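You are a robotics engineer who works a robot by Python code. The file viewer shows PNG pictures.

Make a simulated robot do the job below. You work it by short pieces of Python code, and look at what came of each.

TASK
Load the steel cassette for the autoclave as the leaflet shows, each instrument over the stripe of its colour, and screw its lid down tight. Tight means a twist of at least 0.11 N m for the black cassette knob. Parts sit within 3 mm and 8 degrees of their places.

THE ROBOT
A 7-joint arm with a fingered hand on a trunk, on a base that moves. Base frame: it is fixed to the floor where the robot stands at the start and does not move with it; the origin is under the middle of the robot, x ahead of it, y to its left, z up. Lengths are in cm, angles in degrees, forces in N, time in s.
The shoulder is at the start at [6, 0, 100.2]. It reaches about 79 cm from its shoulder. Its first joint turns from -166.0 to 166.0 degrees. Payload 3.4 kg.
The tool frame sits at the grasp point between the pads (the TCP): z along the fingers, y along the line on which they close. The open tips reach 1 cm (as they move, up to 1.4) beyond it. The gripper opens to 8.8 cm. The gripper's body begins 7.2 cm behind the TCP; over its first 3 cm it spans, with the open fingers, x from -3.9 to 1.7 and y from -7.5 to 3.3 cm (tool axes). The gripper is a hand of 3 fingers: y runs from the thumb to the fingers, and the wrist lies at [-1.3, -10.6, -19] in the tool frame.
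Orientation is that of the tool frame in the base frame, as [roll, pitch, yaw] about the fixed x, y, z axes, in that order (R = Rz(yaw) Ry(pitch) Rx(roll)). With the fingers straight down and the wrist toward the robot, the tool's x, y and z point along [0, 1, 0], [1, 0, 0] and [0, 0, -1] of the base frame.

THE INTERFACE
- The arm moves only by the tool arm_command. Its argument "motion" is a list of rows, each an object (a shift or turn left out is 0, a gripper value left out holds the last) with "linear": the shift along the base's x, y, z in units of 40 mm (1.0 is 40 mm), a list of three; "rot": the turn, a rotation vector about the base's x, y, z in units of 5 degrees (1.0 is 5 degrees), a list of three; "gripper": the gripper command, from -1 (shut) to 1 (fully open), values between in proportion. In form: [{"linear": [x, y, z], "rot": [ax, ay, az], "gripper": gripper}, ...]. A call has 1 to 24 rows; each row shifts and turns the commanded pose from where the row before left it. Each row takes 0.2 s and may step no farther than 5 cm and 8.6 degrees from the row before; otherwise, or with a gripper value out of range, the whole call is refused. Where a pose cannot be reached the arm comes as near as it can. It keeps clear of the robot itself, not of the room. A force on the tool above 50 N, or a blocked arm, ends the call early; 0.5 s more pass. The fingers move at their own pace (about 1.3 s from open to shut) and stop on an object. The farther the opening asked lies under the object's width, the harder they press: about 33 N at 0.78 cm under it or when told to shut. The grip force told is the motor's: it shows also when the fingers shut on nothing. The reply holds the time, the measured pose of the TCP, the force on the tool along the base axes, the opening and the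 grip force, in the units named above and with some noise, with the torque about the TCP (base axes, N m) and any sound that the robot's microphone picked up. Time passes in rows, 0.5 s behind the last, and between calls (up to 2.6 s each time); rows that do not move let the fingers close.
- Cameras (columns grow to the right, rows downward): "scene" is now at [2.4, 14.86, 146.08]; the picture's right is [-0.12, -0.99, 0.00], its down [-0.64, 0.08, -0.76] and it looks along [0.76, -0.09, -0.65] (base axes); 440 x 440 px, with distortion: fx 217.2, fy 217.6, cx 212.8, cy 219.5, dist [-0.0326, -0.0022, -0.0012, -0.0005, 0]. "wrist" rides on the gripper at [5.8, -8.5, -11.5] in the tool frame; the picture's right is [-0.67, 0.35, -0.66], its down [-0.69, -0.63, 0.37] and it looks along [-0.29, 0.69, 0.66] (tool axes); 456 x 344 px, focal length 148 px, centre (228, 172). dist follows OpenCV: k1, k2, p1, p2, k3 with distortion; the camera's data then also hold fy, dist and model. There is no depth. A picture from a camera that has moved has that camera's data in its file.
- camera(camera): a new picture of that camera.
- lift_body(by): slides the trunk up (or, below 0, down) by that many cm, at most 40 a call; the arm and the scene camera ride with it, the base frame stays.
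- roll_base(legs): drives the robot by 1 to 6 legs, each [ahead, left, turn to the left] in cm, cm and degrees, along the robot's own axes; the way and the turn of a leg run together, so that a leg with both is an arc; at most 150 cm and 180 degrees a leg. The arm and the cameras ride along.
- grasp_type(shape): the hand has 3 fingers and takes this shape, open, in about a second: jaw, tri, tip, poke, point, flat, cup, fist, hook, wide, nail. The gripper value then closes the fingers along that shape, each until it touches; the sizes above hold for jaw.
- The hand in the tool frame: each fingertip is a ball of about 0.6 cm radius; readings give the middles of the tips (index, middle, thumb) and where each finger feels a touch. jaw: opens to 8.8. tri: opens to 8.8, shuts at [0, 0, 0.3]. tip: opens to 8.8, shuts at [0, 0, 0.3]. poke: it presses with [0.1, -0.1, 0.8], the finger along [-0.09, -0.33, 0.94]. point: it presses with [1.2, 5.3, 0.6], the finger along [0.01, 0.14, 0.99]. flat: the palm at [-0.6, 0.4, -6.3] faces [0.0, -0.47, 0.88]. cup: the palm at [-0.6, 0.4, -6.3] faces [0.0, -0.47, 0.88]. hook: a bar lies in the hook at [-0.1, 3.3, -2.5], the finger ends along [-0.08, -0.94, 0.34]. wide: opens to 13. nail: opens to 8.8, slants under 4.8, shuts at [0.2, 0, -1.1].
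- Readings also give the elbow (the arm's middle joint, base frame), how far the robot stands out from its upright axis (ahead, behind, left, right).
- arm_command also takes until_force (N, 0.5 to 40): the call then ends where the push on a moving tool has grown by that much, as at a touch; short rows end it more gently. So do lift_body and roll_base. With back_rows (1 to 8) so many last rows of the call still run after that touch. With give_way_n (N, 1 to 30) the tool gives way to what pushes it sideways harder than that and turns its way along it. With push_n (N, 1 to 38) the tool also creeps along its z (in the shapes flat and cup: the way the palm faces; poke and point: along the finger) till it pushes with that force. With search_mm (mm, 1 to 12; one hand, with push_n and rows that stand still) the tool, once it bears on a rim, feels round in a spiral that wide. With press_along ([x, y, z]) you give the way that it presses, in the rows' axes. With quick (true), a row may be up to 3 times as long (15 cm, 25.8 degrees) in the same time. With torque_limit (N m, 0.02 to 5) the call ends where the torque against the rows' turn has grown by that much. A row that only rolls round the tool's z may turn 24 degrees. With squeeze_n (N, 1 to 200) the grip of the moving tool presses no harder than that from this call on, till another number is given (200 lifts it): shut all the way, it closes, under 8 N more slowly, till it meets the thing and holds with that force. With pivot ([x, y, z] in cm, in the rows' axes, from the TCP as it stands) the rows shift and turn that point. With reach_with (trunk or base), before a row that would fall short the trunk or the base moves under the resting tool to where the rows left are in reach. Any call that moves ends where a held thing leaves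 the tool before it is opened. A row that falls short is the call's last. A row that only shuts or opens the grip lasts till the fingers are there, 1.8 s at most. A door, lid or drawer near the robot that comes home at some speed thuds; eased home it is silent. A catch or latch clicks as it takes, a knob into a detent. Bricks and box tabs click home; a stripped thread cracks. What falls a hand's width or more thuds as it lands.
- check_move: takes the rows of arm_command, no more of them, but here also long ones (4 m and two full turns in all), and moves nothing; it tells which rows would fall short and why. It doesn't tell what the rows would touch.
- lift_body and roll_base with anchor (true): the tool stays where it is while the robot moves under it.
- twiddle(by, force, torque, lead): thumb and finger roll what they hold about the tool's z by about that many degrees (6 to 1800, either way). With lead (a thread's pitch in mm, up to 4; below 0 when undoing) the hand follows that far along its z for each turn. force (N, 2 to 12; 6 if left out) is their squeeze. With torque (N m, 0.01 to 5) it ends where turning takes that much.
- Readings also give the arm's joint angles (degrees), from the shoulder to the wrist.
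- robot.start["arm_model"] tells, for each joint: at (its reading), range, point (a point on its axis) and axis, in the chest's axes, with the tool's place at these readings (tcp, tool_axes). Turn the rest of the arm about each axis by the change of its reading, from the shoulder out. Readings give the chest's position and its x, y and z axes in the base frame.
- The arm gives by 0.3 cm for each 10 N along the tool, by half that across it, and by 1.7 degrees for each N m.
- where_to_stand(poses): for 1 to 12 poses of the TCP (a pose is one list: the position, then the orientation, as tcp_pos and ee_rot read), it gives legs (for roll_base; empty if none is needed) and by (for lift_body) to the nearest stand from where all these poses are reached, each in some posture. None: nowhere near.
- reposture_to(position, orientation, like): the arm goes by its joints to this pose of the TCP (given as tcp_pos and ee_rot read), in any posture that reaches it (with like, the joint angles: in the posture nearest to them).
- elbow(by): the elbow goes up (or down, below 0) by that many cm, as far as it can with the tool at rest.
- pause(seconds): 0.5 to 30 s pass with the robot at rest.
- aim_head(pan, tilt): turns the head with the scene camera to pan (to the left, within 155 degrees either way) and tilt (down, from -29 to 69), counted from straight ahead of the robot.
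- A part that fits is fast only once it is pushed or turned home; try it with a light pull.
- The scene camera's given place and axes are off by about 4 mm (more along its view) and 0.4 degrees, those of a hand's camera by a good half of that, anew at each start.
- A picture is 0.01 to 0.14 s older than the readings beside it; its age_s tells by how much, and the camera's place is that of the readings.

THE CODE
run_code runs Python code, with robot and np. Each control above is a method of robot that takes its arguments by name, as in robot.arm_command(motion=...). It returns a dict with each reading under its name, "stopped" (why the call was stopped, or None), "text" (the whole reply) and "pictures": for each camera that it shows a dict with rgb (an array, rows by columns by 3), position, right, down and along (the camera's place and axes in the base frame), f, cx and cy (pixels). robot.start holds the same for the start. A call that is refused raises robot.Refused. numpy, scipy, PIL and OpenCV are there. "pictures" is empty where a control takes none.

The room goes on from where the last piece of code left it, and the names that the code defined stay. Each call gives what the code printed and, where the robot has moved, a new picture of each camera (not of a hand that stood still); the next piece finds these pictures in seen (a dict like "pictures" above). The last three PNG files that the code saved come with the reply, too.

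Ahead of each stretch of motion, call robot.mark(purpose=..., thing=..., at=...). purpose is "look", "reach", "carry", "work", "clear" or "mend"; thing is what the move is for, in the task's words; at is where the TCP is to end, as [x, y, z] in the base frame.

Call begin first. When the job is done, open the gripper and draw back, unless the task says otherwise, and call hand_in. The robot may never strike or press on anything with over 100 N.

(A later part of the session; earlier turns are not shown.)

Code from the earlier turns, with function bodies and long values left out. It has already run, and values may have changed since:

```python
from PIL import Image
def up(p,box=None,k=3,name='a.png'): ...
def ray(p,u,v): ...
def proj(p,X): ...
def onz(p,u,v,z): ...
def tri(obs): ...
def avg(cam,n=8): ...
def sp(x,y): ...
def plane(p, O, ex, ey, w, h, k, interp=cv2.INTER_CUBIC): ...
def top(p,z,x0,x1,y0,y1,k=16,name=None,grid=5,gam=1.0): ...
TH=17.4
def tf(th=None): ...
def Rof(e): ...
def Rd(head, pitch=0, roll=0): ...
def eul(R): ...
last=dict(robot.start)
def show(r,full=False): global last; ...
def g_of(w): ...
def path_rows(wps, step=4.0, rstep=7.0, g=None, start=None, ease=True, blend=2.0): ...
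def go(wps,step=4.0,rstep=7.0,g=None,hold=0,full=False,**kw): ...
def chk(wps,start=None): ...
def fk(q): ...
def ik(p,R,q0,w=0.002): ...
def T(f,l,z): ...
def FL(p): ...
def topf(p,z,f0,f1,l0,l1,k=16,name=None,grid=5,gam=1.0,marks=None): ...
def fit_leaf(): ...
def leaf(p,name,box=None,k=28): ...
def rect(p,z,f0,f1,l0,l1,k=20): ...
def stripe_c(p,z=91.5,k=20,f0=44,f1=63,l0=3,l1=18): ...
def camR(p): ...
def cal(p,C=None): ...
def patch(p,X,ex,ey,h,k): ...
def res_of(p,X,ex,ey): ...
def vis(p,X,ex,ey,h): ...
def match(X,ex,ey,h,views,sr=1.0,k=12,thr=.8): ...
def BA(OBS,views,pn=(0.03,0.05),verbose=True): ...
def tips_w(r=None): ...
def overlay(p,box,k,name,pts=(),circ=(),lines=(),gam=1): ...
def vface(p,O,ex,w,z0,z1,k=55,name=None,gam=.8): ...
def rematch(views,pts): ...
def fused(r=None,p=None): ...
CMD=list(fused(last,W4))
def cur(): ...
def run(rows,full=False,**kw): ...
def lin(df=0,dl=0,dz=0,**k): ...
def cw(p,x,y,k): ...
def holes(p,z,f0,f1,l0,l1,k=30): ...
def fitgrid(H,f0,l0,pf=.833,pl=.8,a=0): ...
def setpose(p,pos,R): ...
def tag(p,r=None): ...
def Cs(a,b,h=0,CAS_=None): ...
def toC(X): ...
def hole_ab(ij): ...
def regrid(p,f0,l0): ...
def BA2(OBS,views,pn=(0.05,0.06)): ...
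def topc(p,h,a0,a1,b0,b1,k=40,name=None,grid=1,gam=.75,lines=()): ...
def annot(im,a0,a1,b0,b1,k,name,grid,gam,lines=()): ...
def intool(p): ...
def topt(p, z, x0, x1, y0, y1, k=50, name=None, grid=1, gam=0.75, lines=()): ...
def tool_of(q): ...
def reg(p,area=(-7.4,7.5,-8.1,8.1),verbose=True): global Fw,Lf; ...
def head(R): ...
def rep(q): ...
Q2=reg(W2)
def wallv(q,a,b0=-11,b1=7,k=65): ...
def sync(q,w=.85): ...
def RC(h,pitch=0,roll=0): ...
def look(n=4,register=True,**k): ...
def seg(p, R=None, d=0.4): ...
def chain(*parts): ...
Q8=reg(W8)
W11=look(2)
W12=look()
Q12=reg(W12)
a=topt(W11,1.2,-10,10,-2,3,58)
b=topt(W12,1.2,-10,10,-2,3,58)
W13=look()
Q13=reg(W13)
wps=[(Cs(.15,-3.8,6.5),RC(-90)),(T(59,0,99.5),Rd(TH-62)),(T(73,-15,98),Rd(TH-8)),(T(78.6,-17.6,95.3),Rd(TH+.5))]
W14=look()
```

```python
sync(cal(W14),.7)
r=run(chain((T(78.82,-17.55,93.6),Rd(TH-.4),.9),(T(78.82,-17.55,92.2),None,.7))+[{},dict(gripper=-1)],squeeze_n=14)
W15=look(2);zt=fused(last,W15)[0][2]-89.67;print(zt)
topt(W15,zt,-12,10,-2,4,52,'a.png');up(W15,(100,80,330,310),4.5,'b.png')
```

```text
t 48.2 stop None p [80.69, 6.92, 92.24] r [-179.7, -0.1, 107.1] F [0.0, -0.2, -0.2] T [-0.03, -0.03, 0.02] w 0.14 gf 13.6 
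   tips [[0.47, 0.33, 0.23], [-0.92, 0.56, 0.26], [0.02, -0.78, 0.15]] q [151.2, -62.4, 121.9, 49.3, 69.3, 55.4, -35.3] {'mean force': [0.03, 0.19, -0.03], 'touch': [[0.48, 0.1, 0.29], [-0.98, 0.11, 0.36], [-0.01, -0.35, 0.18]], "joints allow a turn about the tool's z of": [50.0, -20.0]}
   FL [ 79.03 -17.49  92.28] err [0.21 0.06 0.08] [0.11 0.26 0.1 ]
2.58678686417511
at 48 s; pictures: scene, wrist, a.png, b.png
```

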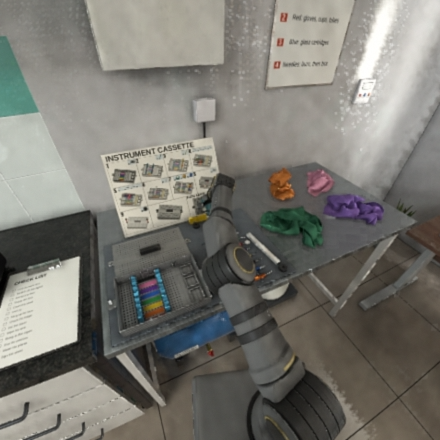

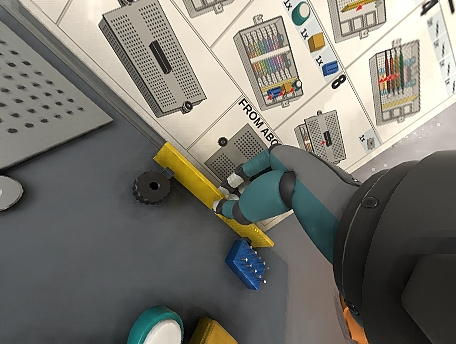

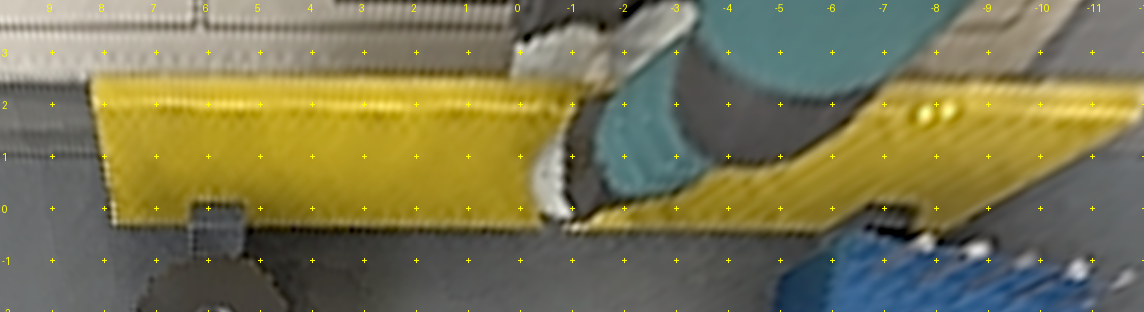

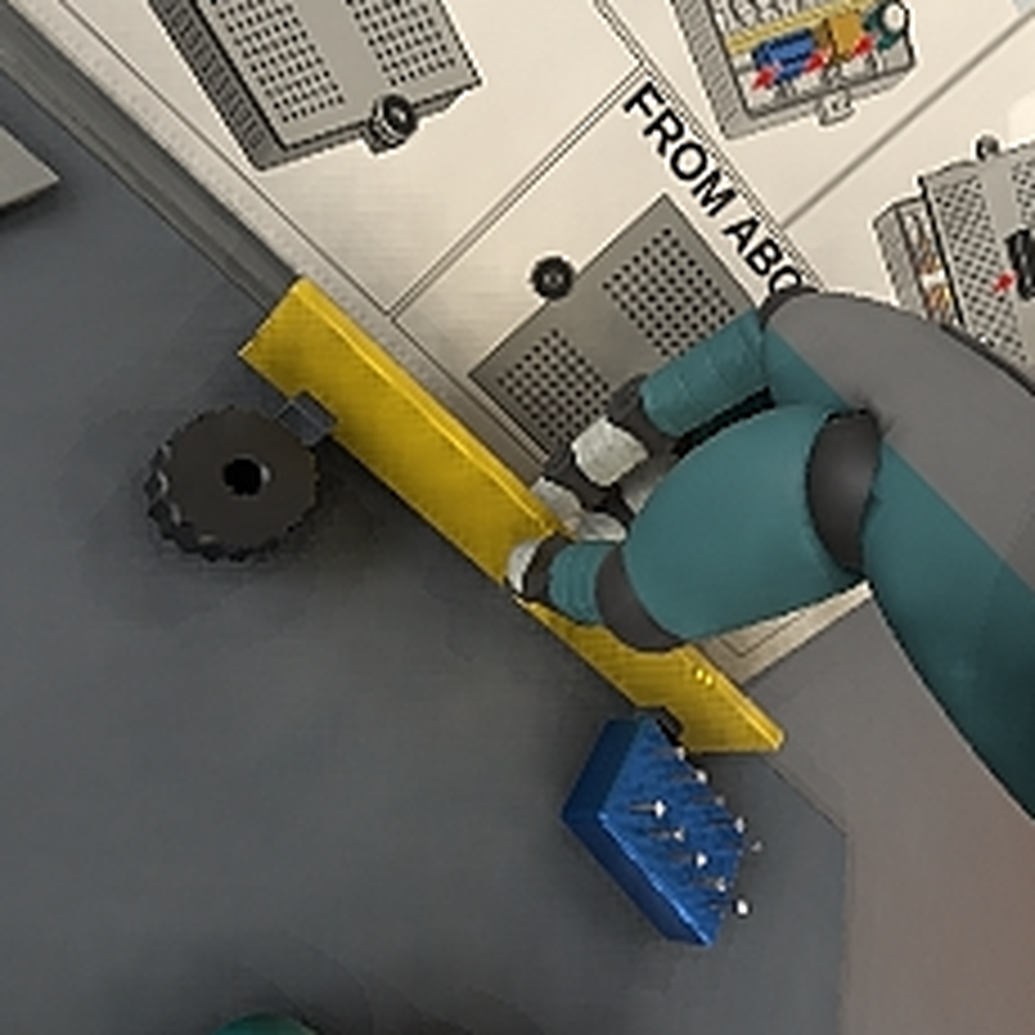

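```python
robot.mark(purpose='carry',thing='yellow divider',at=list(Cs(0,-9.1,2.6).round(1)))
f,l,z=FL(CMD[0])
rows=[lin(dz=.5),lin(dz=1.0)]
st=(CMD[0]+[0,0,1.5],CMD[1])
rows+=path_rows([(T(f-.3,l,96.5),None),(T(73,-14.5,99.7),Rd(TH+12)),(T(57,-.5,99.7),Rd(TH+80)),(Cs(-.1,-9.0,7.2),RC(90.8))],step=3.5,rstep=7.5,start=st)
r=run(rows);print(last['elbow'])
W16=look();Q16=reg(W16);rep(Q16)
a=topt(W15,zt,-12,10,-2,4,52);b=topt(W16,zt,-12,10,-2,4,52)
Image.fromarray(np.vstack([a,b])).save('a.png');topc(Q16,0,-10,10,-18,8,45,'b.png');up(W16,None,2.6,'c.png')
```

```text
t 52.2 stop None p [50.36, 17.71, 97.3] r [179.7, 0.0, -162.3] F [-0.1, -0.3, -0.4] T [0.0, 0.02, -0.01] w 0.1 gf 14.3 
   tips [[0.47, 0.33, 0.23], [-1.0, 0.4, 0.28], [0.02, -0.78, 0.15]] q [116.6, -19.5, 124.3, 100.1, 53.4, 82.2, -113.9] {'touch': [[0.47, 0.11, 0.25], [-1.04, -0.07, 0.2], [-0.08, -0.39, 0.2]], "joints allow a turn about the tool's z of": [70.0, -70.0]}
   FL [53.4   1.81 97.25] err [ 0.21  0.05 -0.  ] [ 0.28 -0.01 -0.  ]
[24.89, 5.01, 124.16]
reg n 17 shift C [ 0.05  0.02 -0.08] rot [-0.07 -0.02 -0.02] res 0.1
tool in C [ 0.23 -8.84  7.08] head 90.77 tilt [0.04 0.25] | cmd [-0.05 -8.99  7.2 ] 90.8
at 52 s; pictures: scene, wrist, a.png, b.png, c.png
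```

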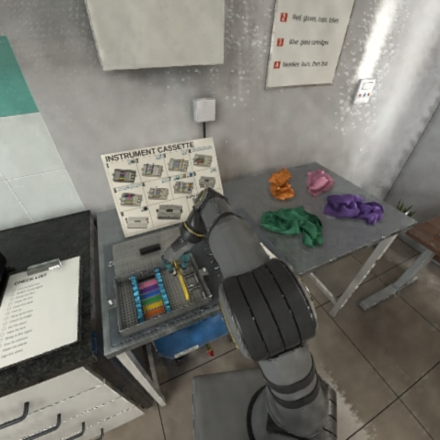

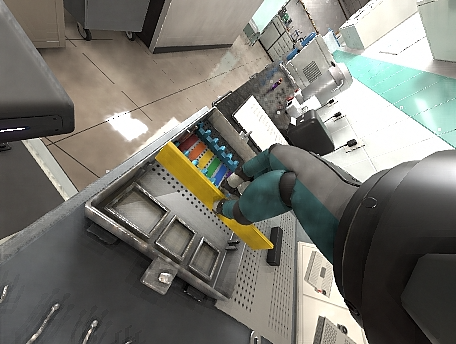

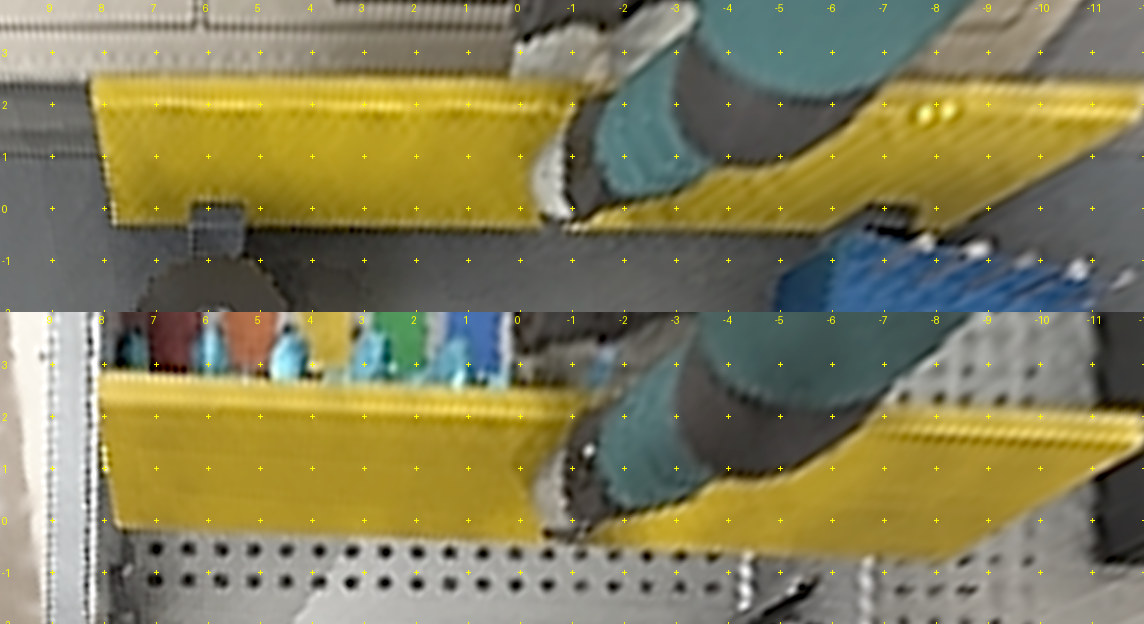

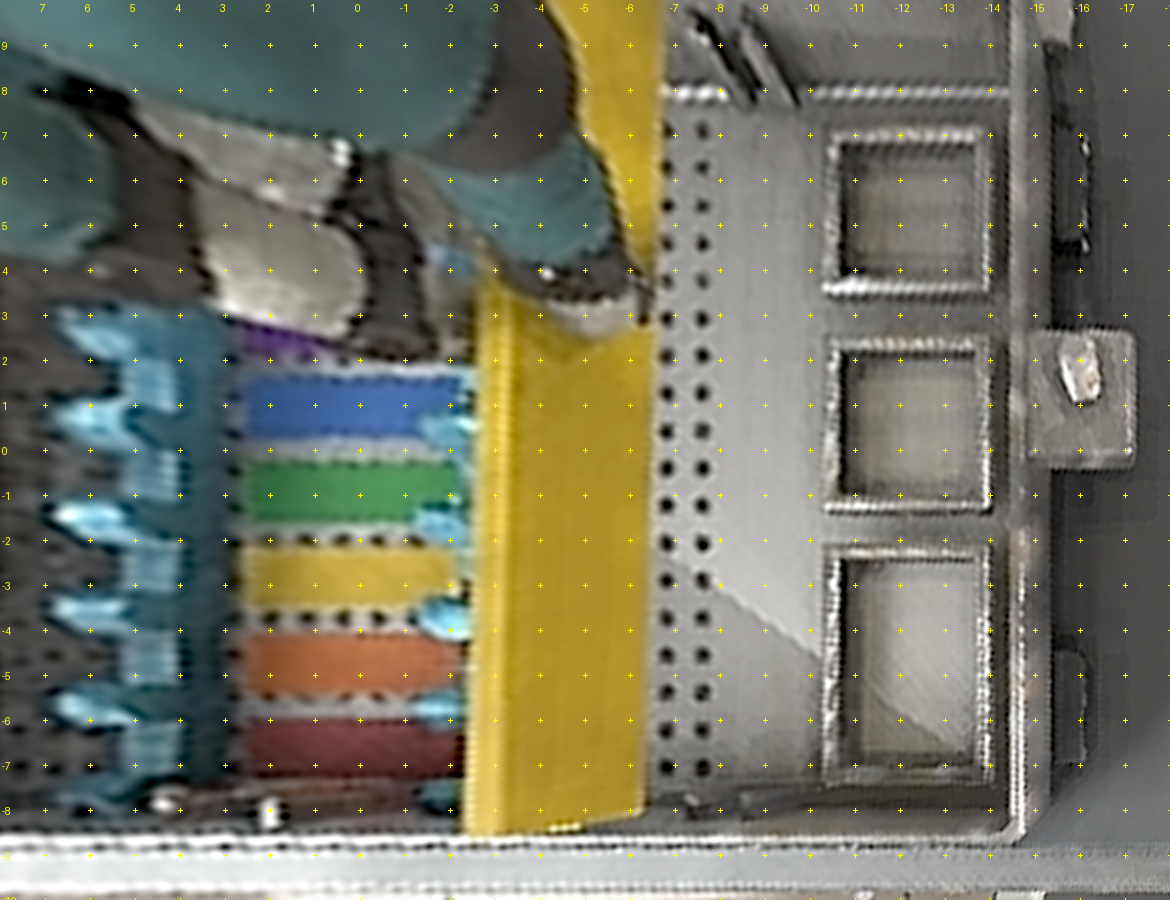

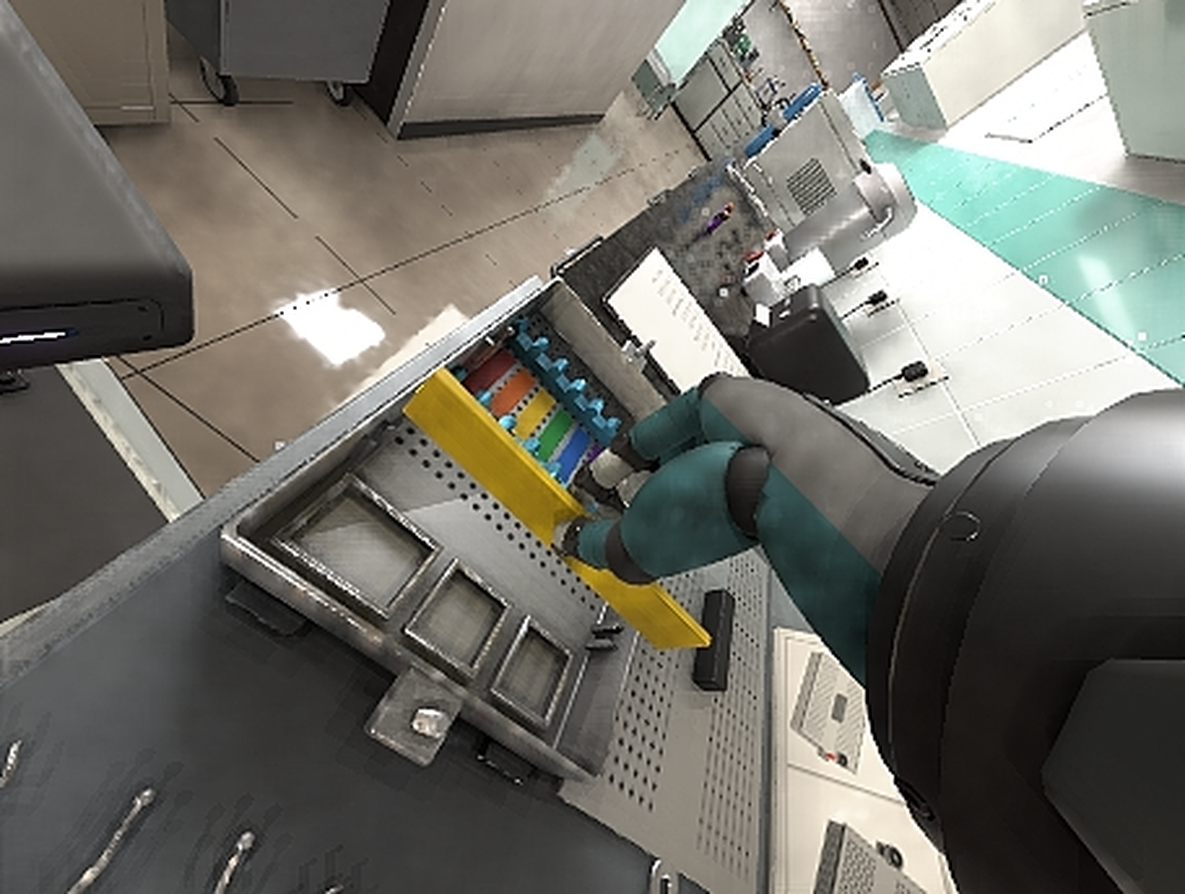

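```python
sync(Q16)
r=run(chain((Cs(-.16,-8.95,6.5),RC(92),.3),(Cs(-.16,-8.95,3.2),None,.42),(Cs(-.16,-8.95,2.1),None,.2)),until_force=6)
W17=look();Q17=reg(W17);rep(Q17)
up(W17,(40,80,330,344),4,'a.png');topc(Q17,0,-10,12,-16,0,50,'b.png');topt(W17,zt,-12,10,-2,4,52,'c.png')
```

```text
t 54.5 stop stopped in row 9: the force on the tool changed by as much as was asked; the commanded pose now lies on the row's line, as far along as the tool got p [49.92, 17.4, 95.25] r [-179.6, -0.3, -161.2] F [-0.1, -0.4, 0.7] T [-0.01, 0.07, -0.03] w 0.06 gf 13.9 
   tips [[0.47, 0.33, 0.23], [-1.2, 0.3, 0.27], [0.02, -0.78, 0.15]] q [116.3, -20.7, 124.2, 102.7, 53.9, 80.8, -117.0] {'touch': [[0.49, 0.11, 0.29], [-1.08, 0.0, 0.27], [-0.05, -0.51, 0.19]], "joints allow a turn about the tool's z of": [70.0, -80.0], 'stopped in row 9': "the force on the tool changed by as much as was asked; the commanded pose now lies on the row's line, as far along as the tool got"}
   FL [52.88  1.63 95.25] err [-0.24 -0.18  3.09] [-0.4   0.27 -0.15]
reg n 12 shift C [ 0.   -0.05  0.02] rot [ 0.03  0.01 -0.07] res 0.13
tool in C [-0.31 -9.11  5.27] head 91.91 tilt [-0.25 -0.36] | cmd [-0.4  -9.13  5.19] 92.0
at 54 s; pictures: scene, wrist, a.png, b.png, c.png
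```

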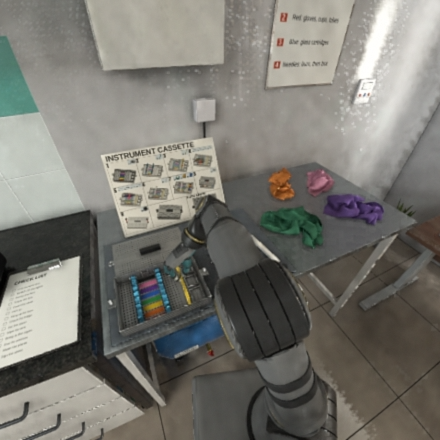

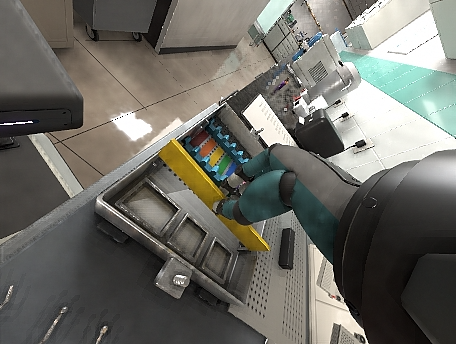

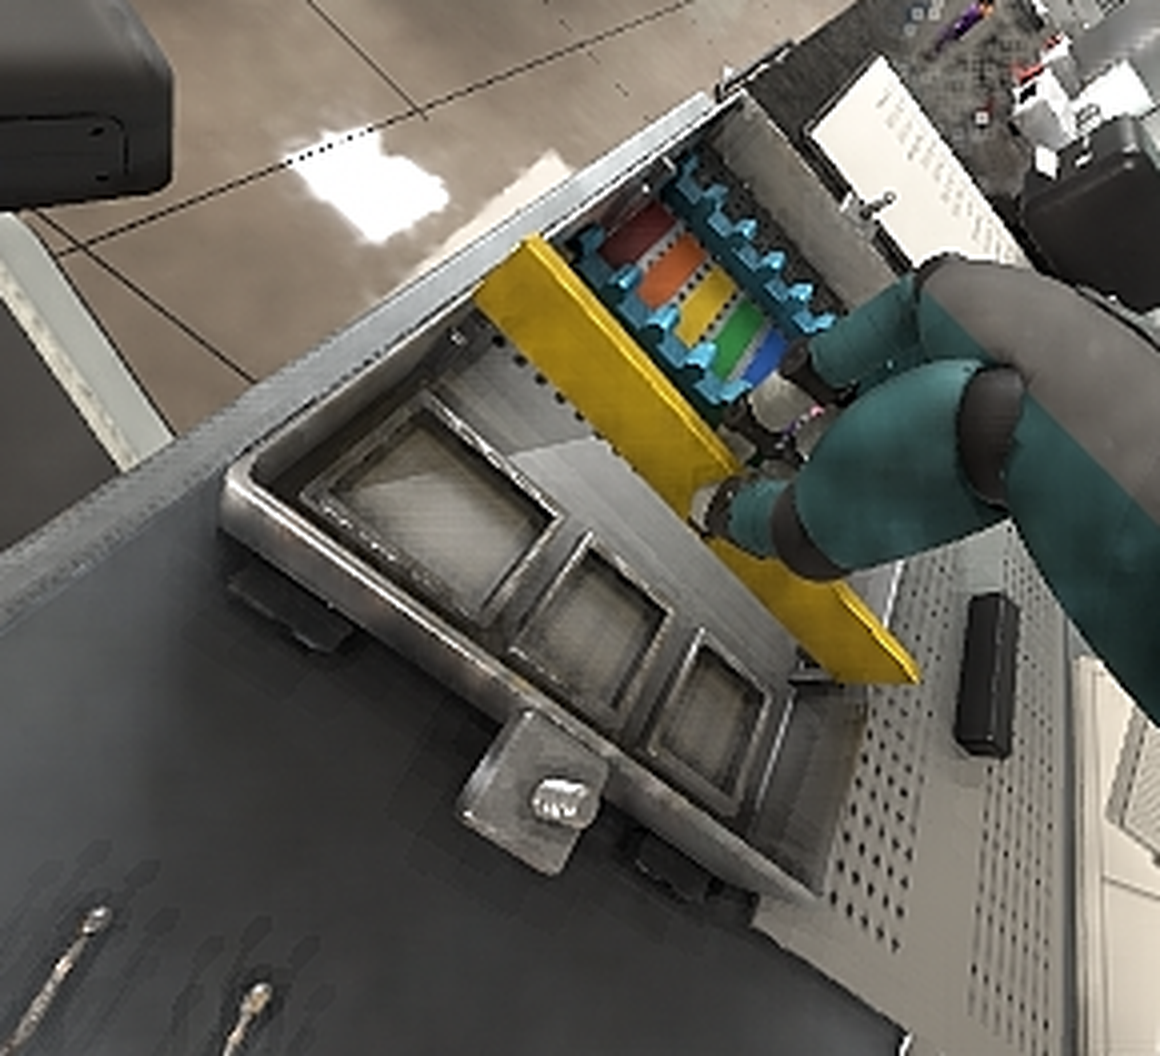

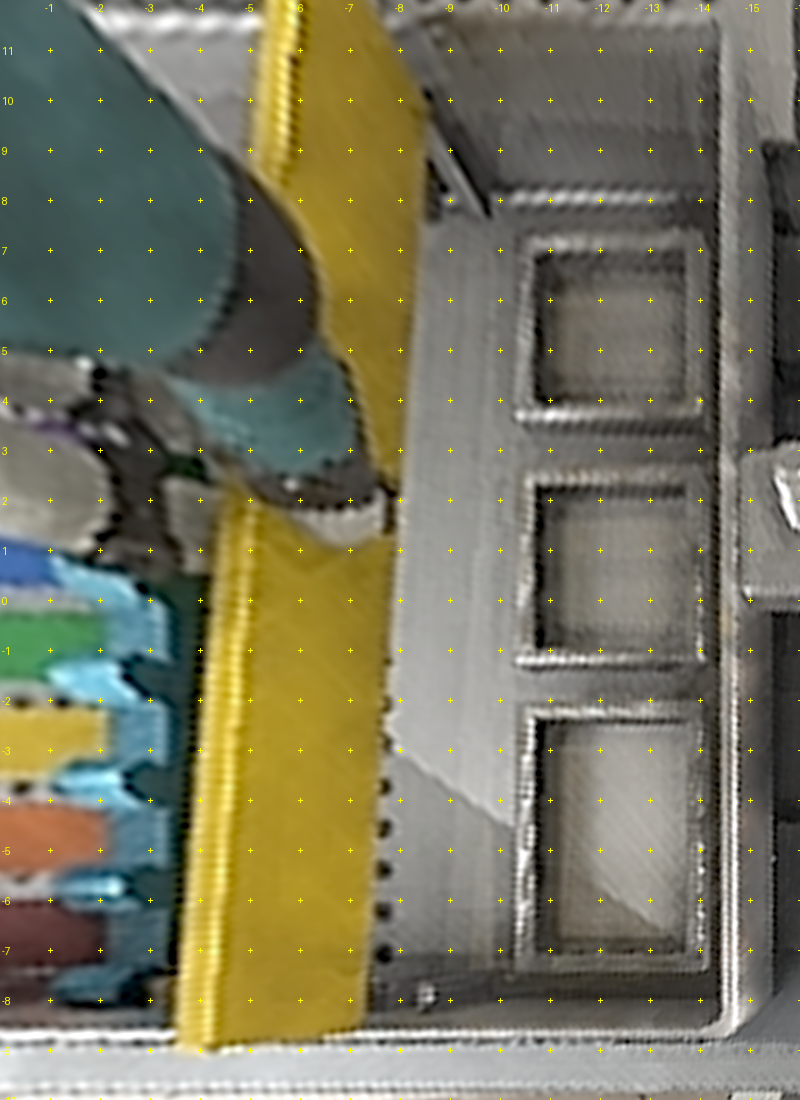

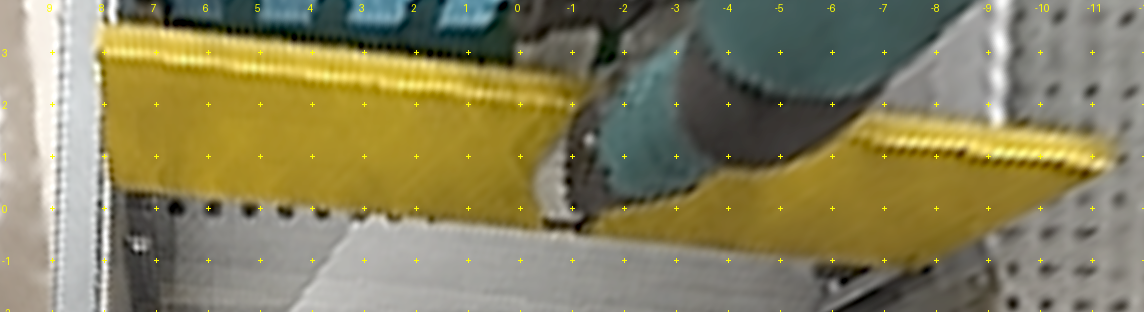

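```python
def face_t(p,y0,yaw,x0=-10,x1=10,z0=-2,z1=4,k=58):
    ex=np.array([np.cos(np.radians(yaw)),np.sin(np.radians(yaw)),0])
    im=plane(intool(p),np.array([0,y0,z0])+ex*x1,-ex,[0,0,1],x1-x0,z1-z0,k);return annot(im,-z1,-z0,x0,x1,k,None,1,.8)
Image.fromarray(np.vstack([face_t(W15,-.40,.6),face_t(W16,-.42,2.05),face_t(W17,-.45,2.05)])).save('a.png')
ims=[]
for q in(Q2,Q8,Q13,Q16,Q17):
    ims.append(np.vstack([topc(q,3.4,7,9.5,-15.5,9.5,46),topc(q,3.4,-9.5,-7,-15.5,9.5,46)]))
Image.fromarray(np.vstack(ims)).save('b.png')
```

```text
at 54 s; pictures: a.png, b.png
```

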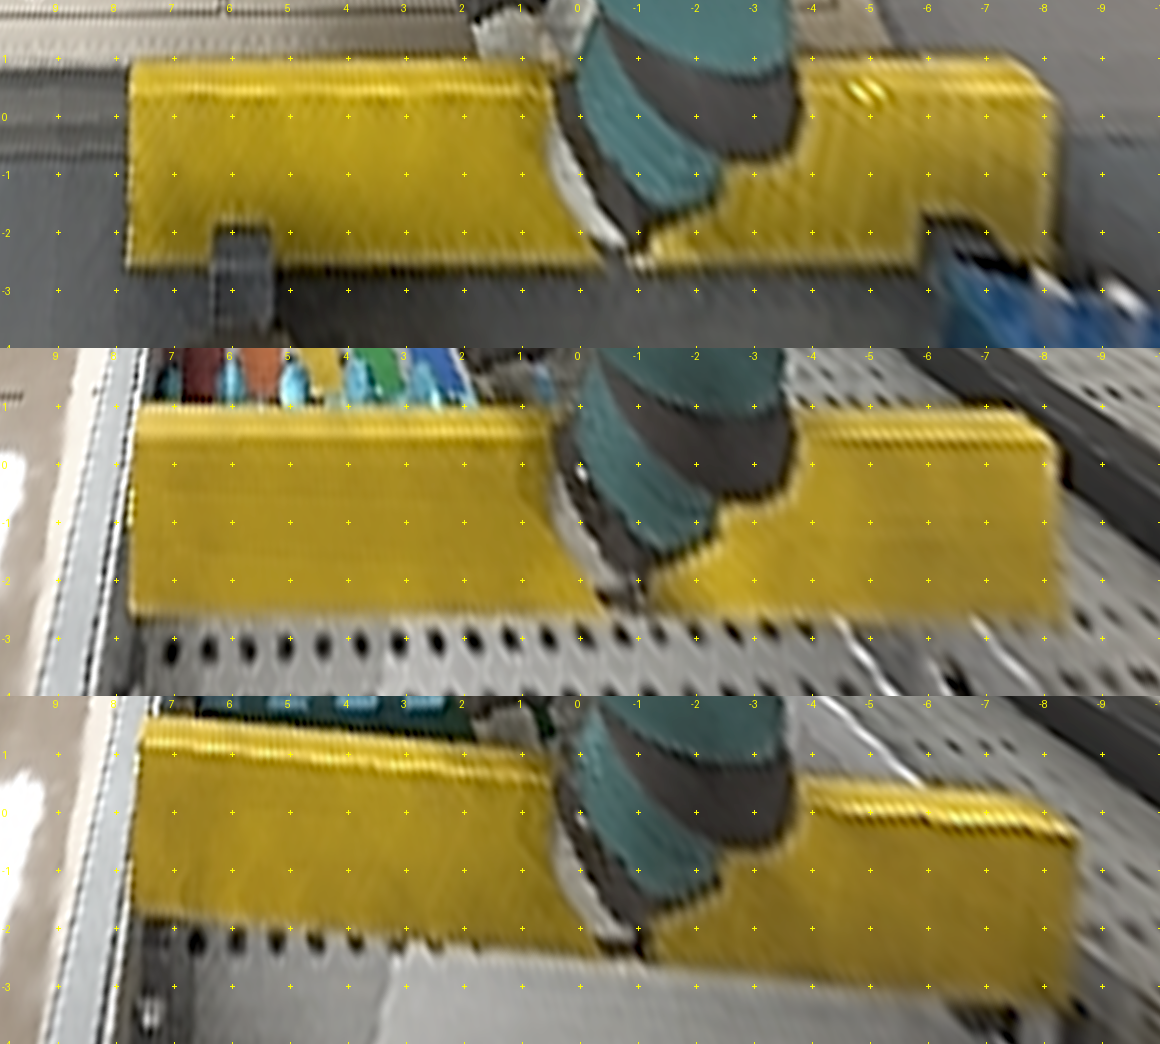

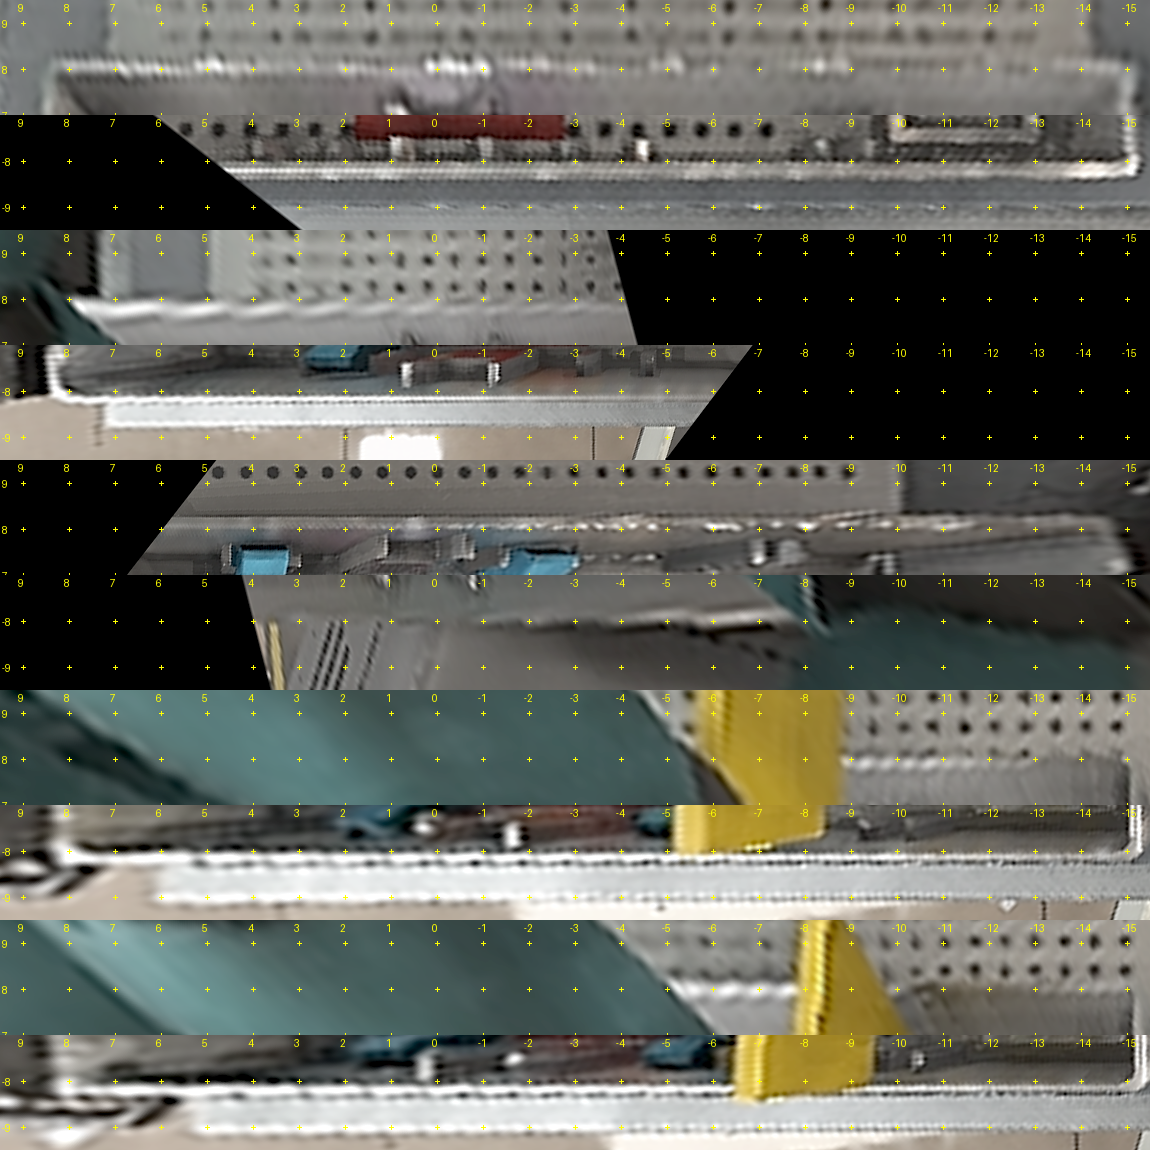

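```python
sync(Q17,.6)
robot.mark(purpose='mend',thing='yellow divider',at=list(Cs(0,-8.95,5.3).round(1)))
def place(pt_tool,target,R):return np.array(target)-R.apply(pt_tool)
DV=np.array([-.12,-.22,2.5]);R1=RC(92,0,-5.1)
p1=CMD[0]+Cs(.2,.1,.12)-Cs(0,0,0)
p2=place(DV,Cs(0,-9.15,2.85),R1);print(toC(p1),toC(p2))
st=cur();rows=path_rows([(p1,None)],step=.15,ease=False)+path_rows([(p2,R1)],step=.3,rstep=1.4,ease=False,start=(p1,st[1]))
r=run(rows,until_force=5)
W18=look();Q18=reg(W18);P_,R_=rep(Q18);print(toC(P_+R_.apply(DV)))
face_t(W18,-.45,2.05).save('a.png')
Image.fromarray(np.hstack([topc(Q18,2.6,5.5,10,-12,-6,95),topc(Q18,2.6,-10,-5.5,-12,-6,95)])).save('b.png');up(W18,(130,110,300,280),6.5,'c.png')
```

```text
[-0.14756579 -9.02198022  5.35881434] [-0.34923037 -8.94206129  5.32943535]
t 56.1 stop None p [49.99, 17.48, 95.48] r [179.7, 5.0, -161.1] F [-1.2, 0.0, 0.4] T [0.01, 0.03, -0.01] w 0.02 gf 14.3 
   tips [[0.47, 0.33, 0.23], [-1.2, 0.3, 0.27], [-0.07, -0.84, 0.21]] q [113.4, -16.1, 123.0, 107.0, 53.6, 75.0, -120.2] {'touch': [[0.47, -0.01, 0.28], [-1.12, -0.08, 0.36], [-0.08, -0.5, 0.15]], "joints allow a turn about the tool's z of": [60.0, -80.0]}
   FL [52.96  1.74 95.44] err [ 0.02 -0.09  0.05] [ 0.3   0.1  -0.02]
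reg n 16 shift C [ 0.07 -0.12  0.04] rot [-0.02 -0.01 -0.03] res 0.18
tool in C [-0.23 -9.    5.39] head 92.02 tilt [5.  0.4] | cmd [-0.34 -8.96  5.34] 92.0
[ 0.11270009 -9.19690543  2.90758813]
at 56 s; pictures: scene, wrist, a.png, b.png, c.png
```

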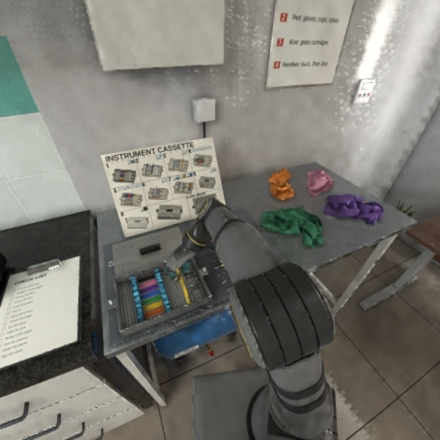

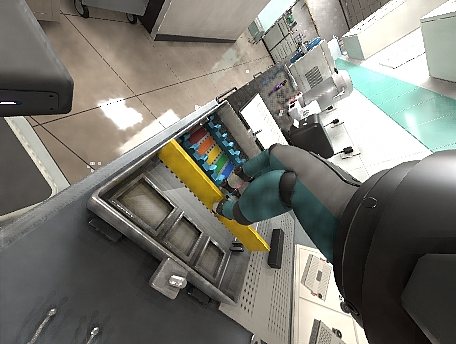

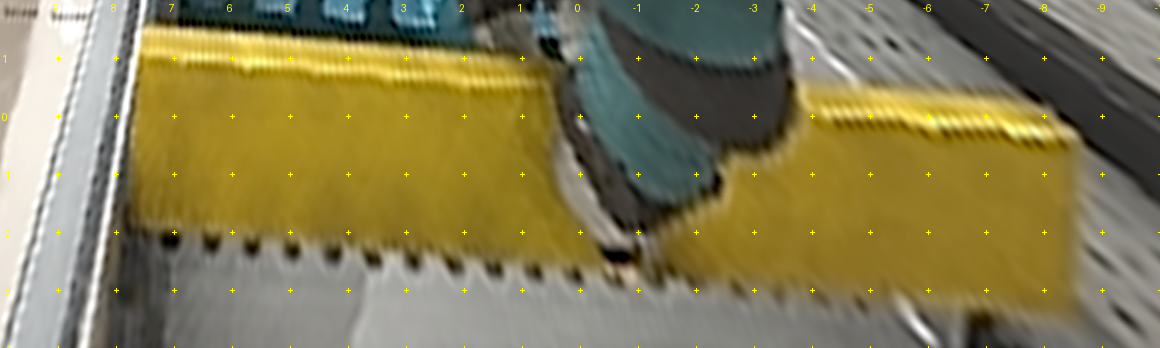

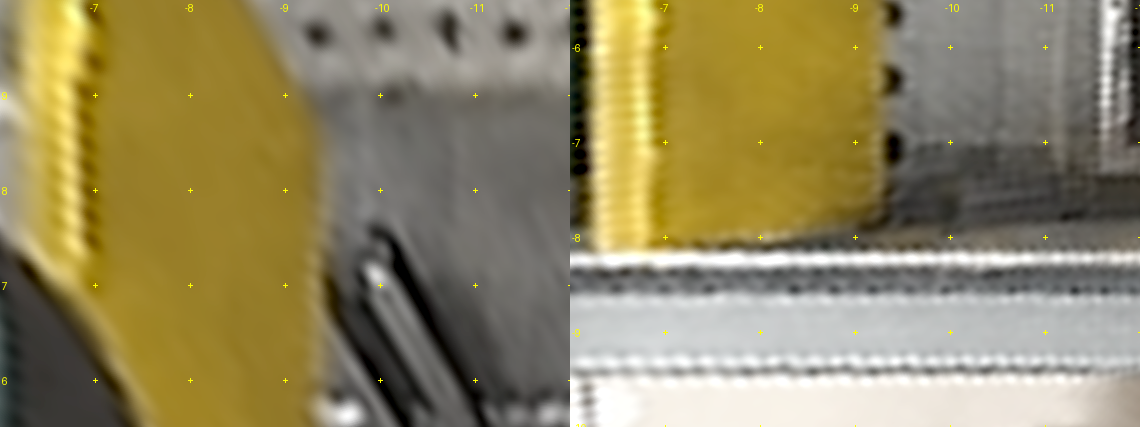

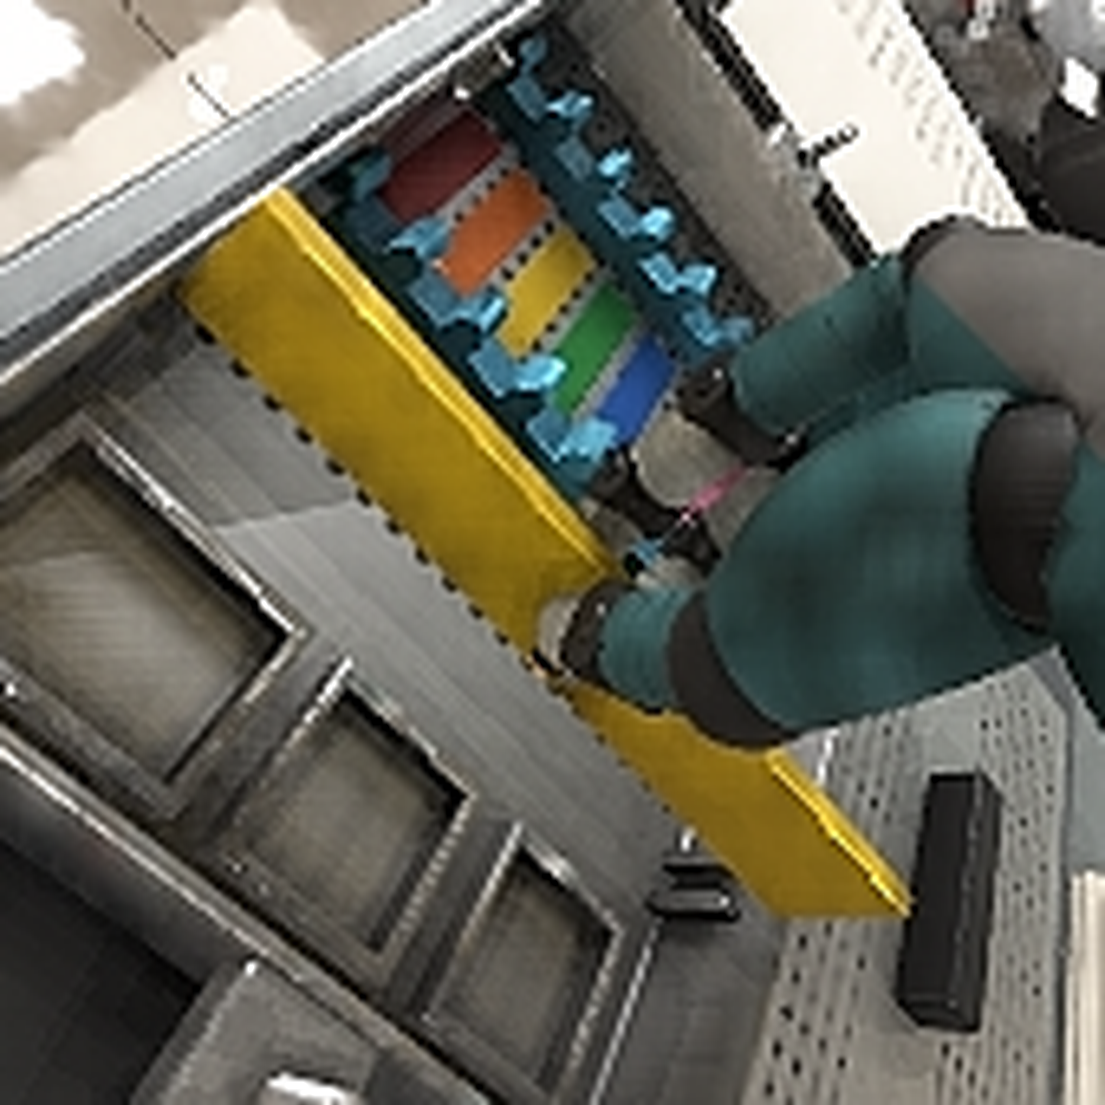

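```python
robot.mark(purpose='carry',thing='yellow divider',at=list(Cs(-.3,-8.85,2.5).round(1)))
a0,b0,h0=toC(CMD[0])
r=run(chain((Cs(a0-.03,b0+.14,h0-.2),None,.15),(Cs(a0-.03,b0+.14,3.0),None,.35),(Cs(a0-.03,b0+.14,2.0),None,.2)),until_force=6)
W19=look();Q19=cal(W19);P_,R_=rep(Q19);print(toC(P_+R_.apply(DV)))
face_t(W19,-.45,2.05).save('a.png');topc(Q19,0,-10,12,-16,0,50,'b.png');up(W19,(130,110,300,280),6.5,'c.png')
```

```text
t 58.2 stop stopped in row 8: the force on the tool changed by as much as was asked; the commanded pose now lies on the row's line, as far along as the tool got p [49.97, 17.8, 94.21] r [179.7, 5.0, -161.1] F [1.8, 0.6, -0.2] T [-0.02, 0.04, 0.0] w 0.02 gf 14.7 
   tips [[0.47, 0.33, 0.23], [-1.2, 0.3, 0.27], [-0.07, -0.84, 0.21]] q [113.5, -17.6, 123.2, 108.1, 55.2, 74.1, -122.0] {'touch': [[0.54, -0.04, 0.31], [-1.12, -0.08, 0.27], [-0.06, -0.47, 0.21]], "joints allow a turn about the tool's z of": [60.0, -80.0], 'stopped in row 8': "the force on the tool changed by as much as was asked; the commanded pose now lies on the row's line, as far along as the tool got"}
   FL [53.01  1.99 94.19] err [0.1  0.04 2.13] [ 0.25  0.13 -0.  ]
tool in C [-0.25 -8.65  4.17] head 92.02 tilt [4.94 0.41] | cmd [-0.28 -8.78  4.13] 92.0
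[ 0.09027933 -8.84792051  1.68911142]
at 58 s; pictures: scene, wrist, a.png, b.png, c.png
```

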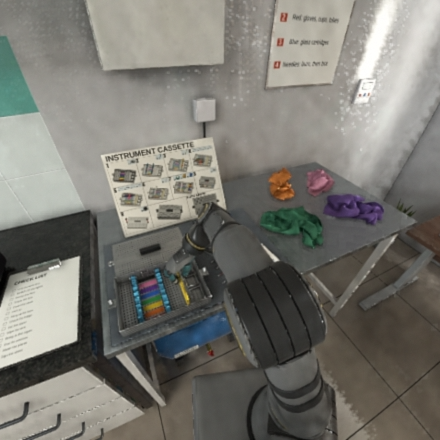

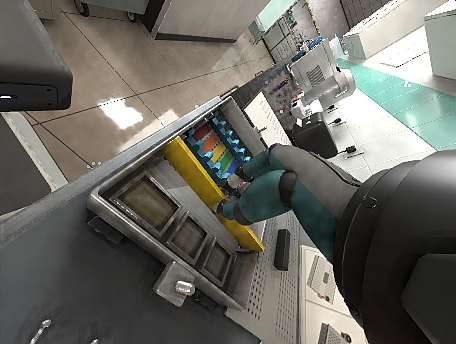

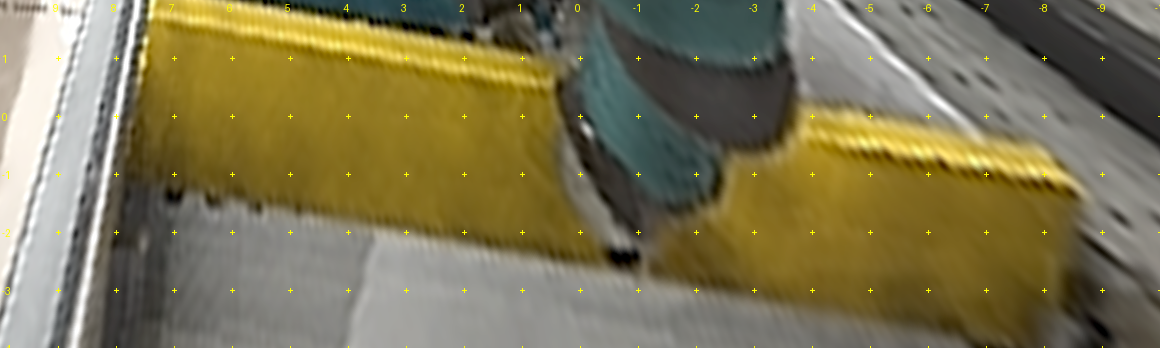

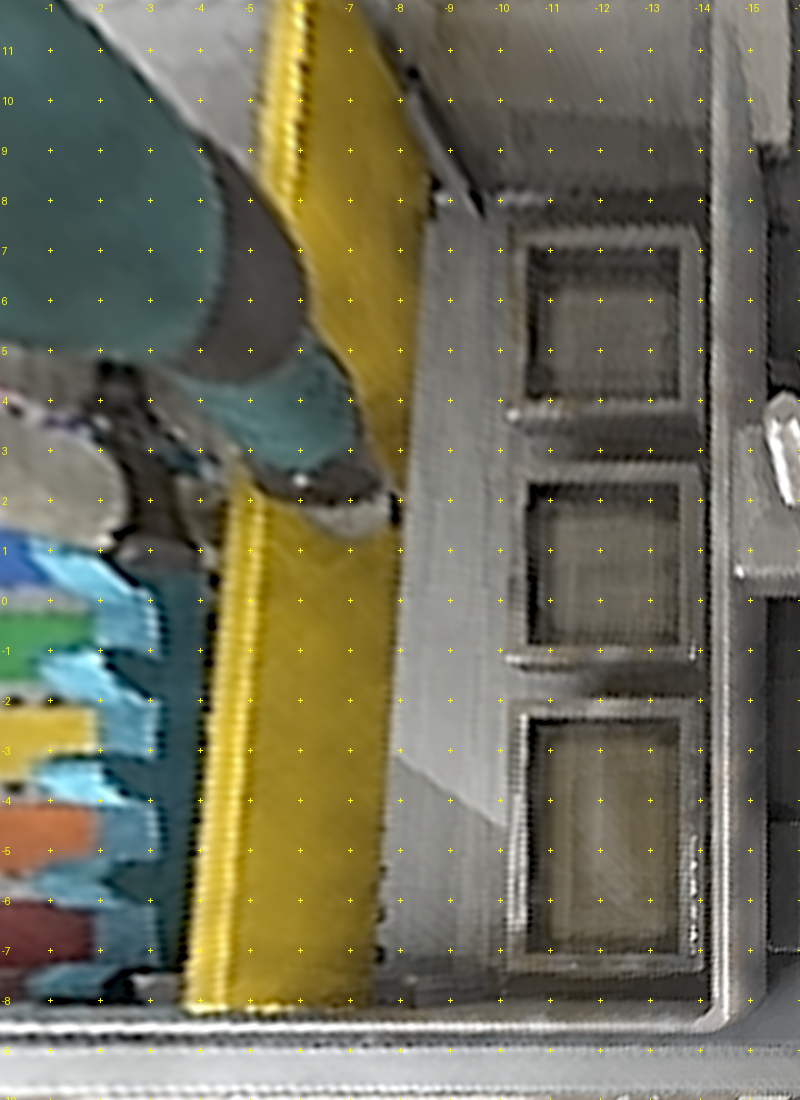

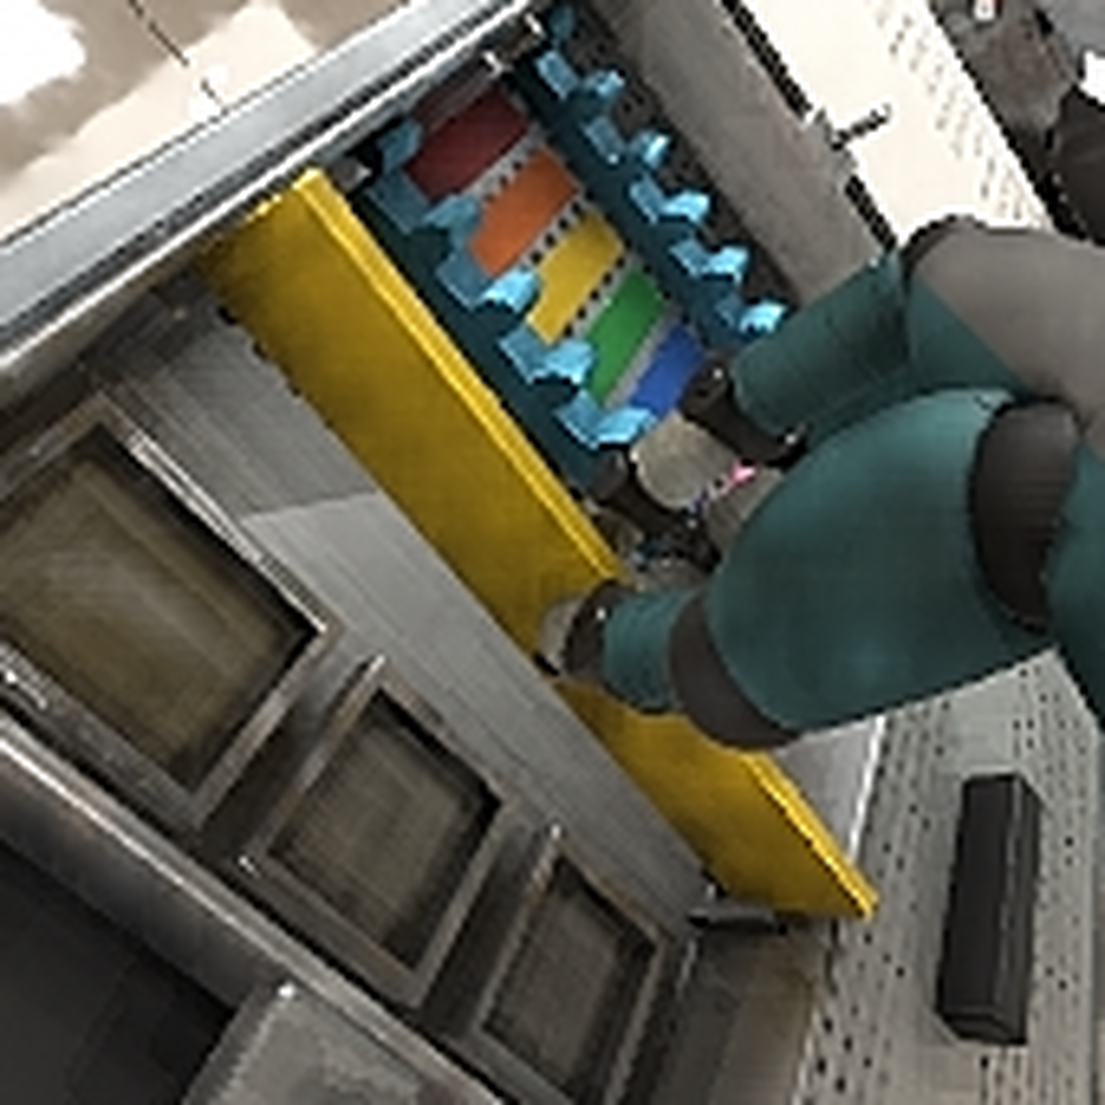

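```python
robot.mark(purpose='mend',thing='yellow divider',at=list(Cs(-.4,-8.95,2.5).round(1)))
p0,R0=cur();FB=np.array([-7.9,-.5,4.0]);fb=p0+R0.apply(FB);print(toC(fb))
Ra=RC(92.8,0,-5.1);pa=place(FB,fb+Cs(0,-.05,.1)-Cs(0,0,0),Ra)
Rb=RC(92.8,0,-9.5);pb=place(FB,fb+Cs(.1,-.05,-.05)-Cs(0,0,0),Rb);print(toC(pa),toC(pb))
r=run(chain((pa,Ra,.1),(pb,Rb,.18),(pb-[0,0,1.5],None,.22)),until_force=6)
W20=look();Q20=cal(W20);P_,R_=rep(Q20)
face_t(W20,-.45,2.05,z1=5).save('a.png');topc(Q20,0,-10,12,-16,0,50,'b.png');up(W20,(130,110,300,280),6.5,'c.png')
```

```text
[ 7.9605528  -8.99088344  0.84632769]
[-0.278355   -8.94323561  4.228227  ] [-0.40562842 -8.95435113  3.43759401]
t 61.6 stop stopped in row 14: the force on the tool changed by as much as was asked; the commanded pose now lies on the row's line, as far along as the tool got p [49.85, 17.62, 92.58] r [179.7, 9.5, -160.2] F [0.6, 0.8, 0.1] T [0.01, 0.04, -0.03] w 0.11 gf 13.8 
   tips [[0.47, 0.33, 0.23], [-0.92, 0.34, 0.35], [-0.07, -0.78, 0.25]] q [112.1, -15.8, 122.6, 113.5, 57.2, 68.5, -128.9] {'touch': [[0.47, 0.06, 0.34], [-0.79, 0.04, 0.39], [-0.18, -0.49, 0.23]], "joints allow a turn about the tool's z of": [60.0, -80.0], 'stopped in row 14': "the force on the tool changed by as much as was asked; the commanded pose now lies on the row's line, as far along as the tool got"}
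   FL [52.82  1.83 92.52] err [-0.06  0.02  0.52] [0.29 0.06 0.09]
tool in C [-0.41 -8.87  2.46] head 92.87 tilt [9.43 0.76] | cmd [-0.47 -8.94  2.46] 92.8
at 62 s; pictures: scene, wrist, a.png, b.png, c.png
```

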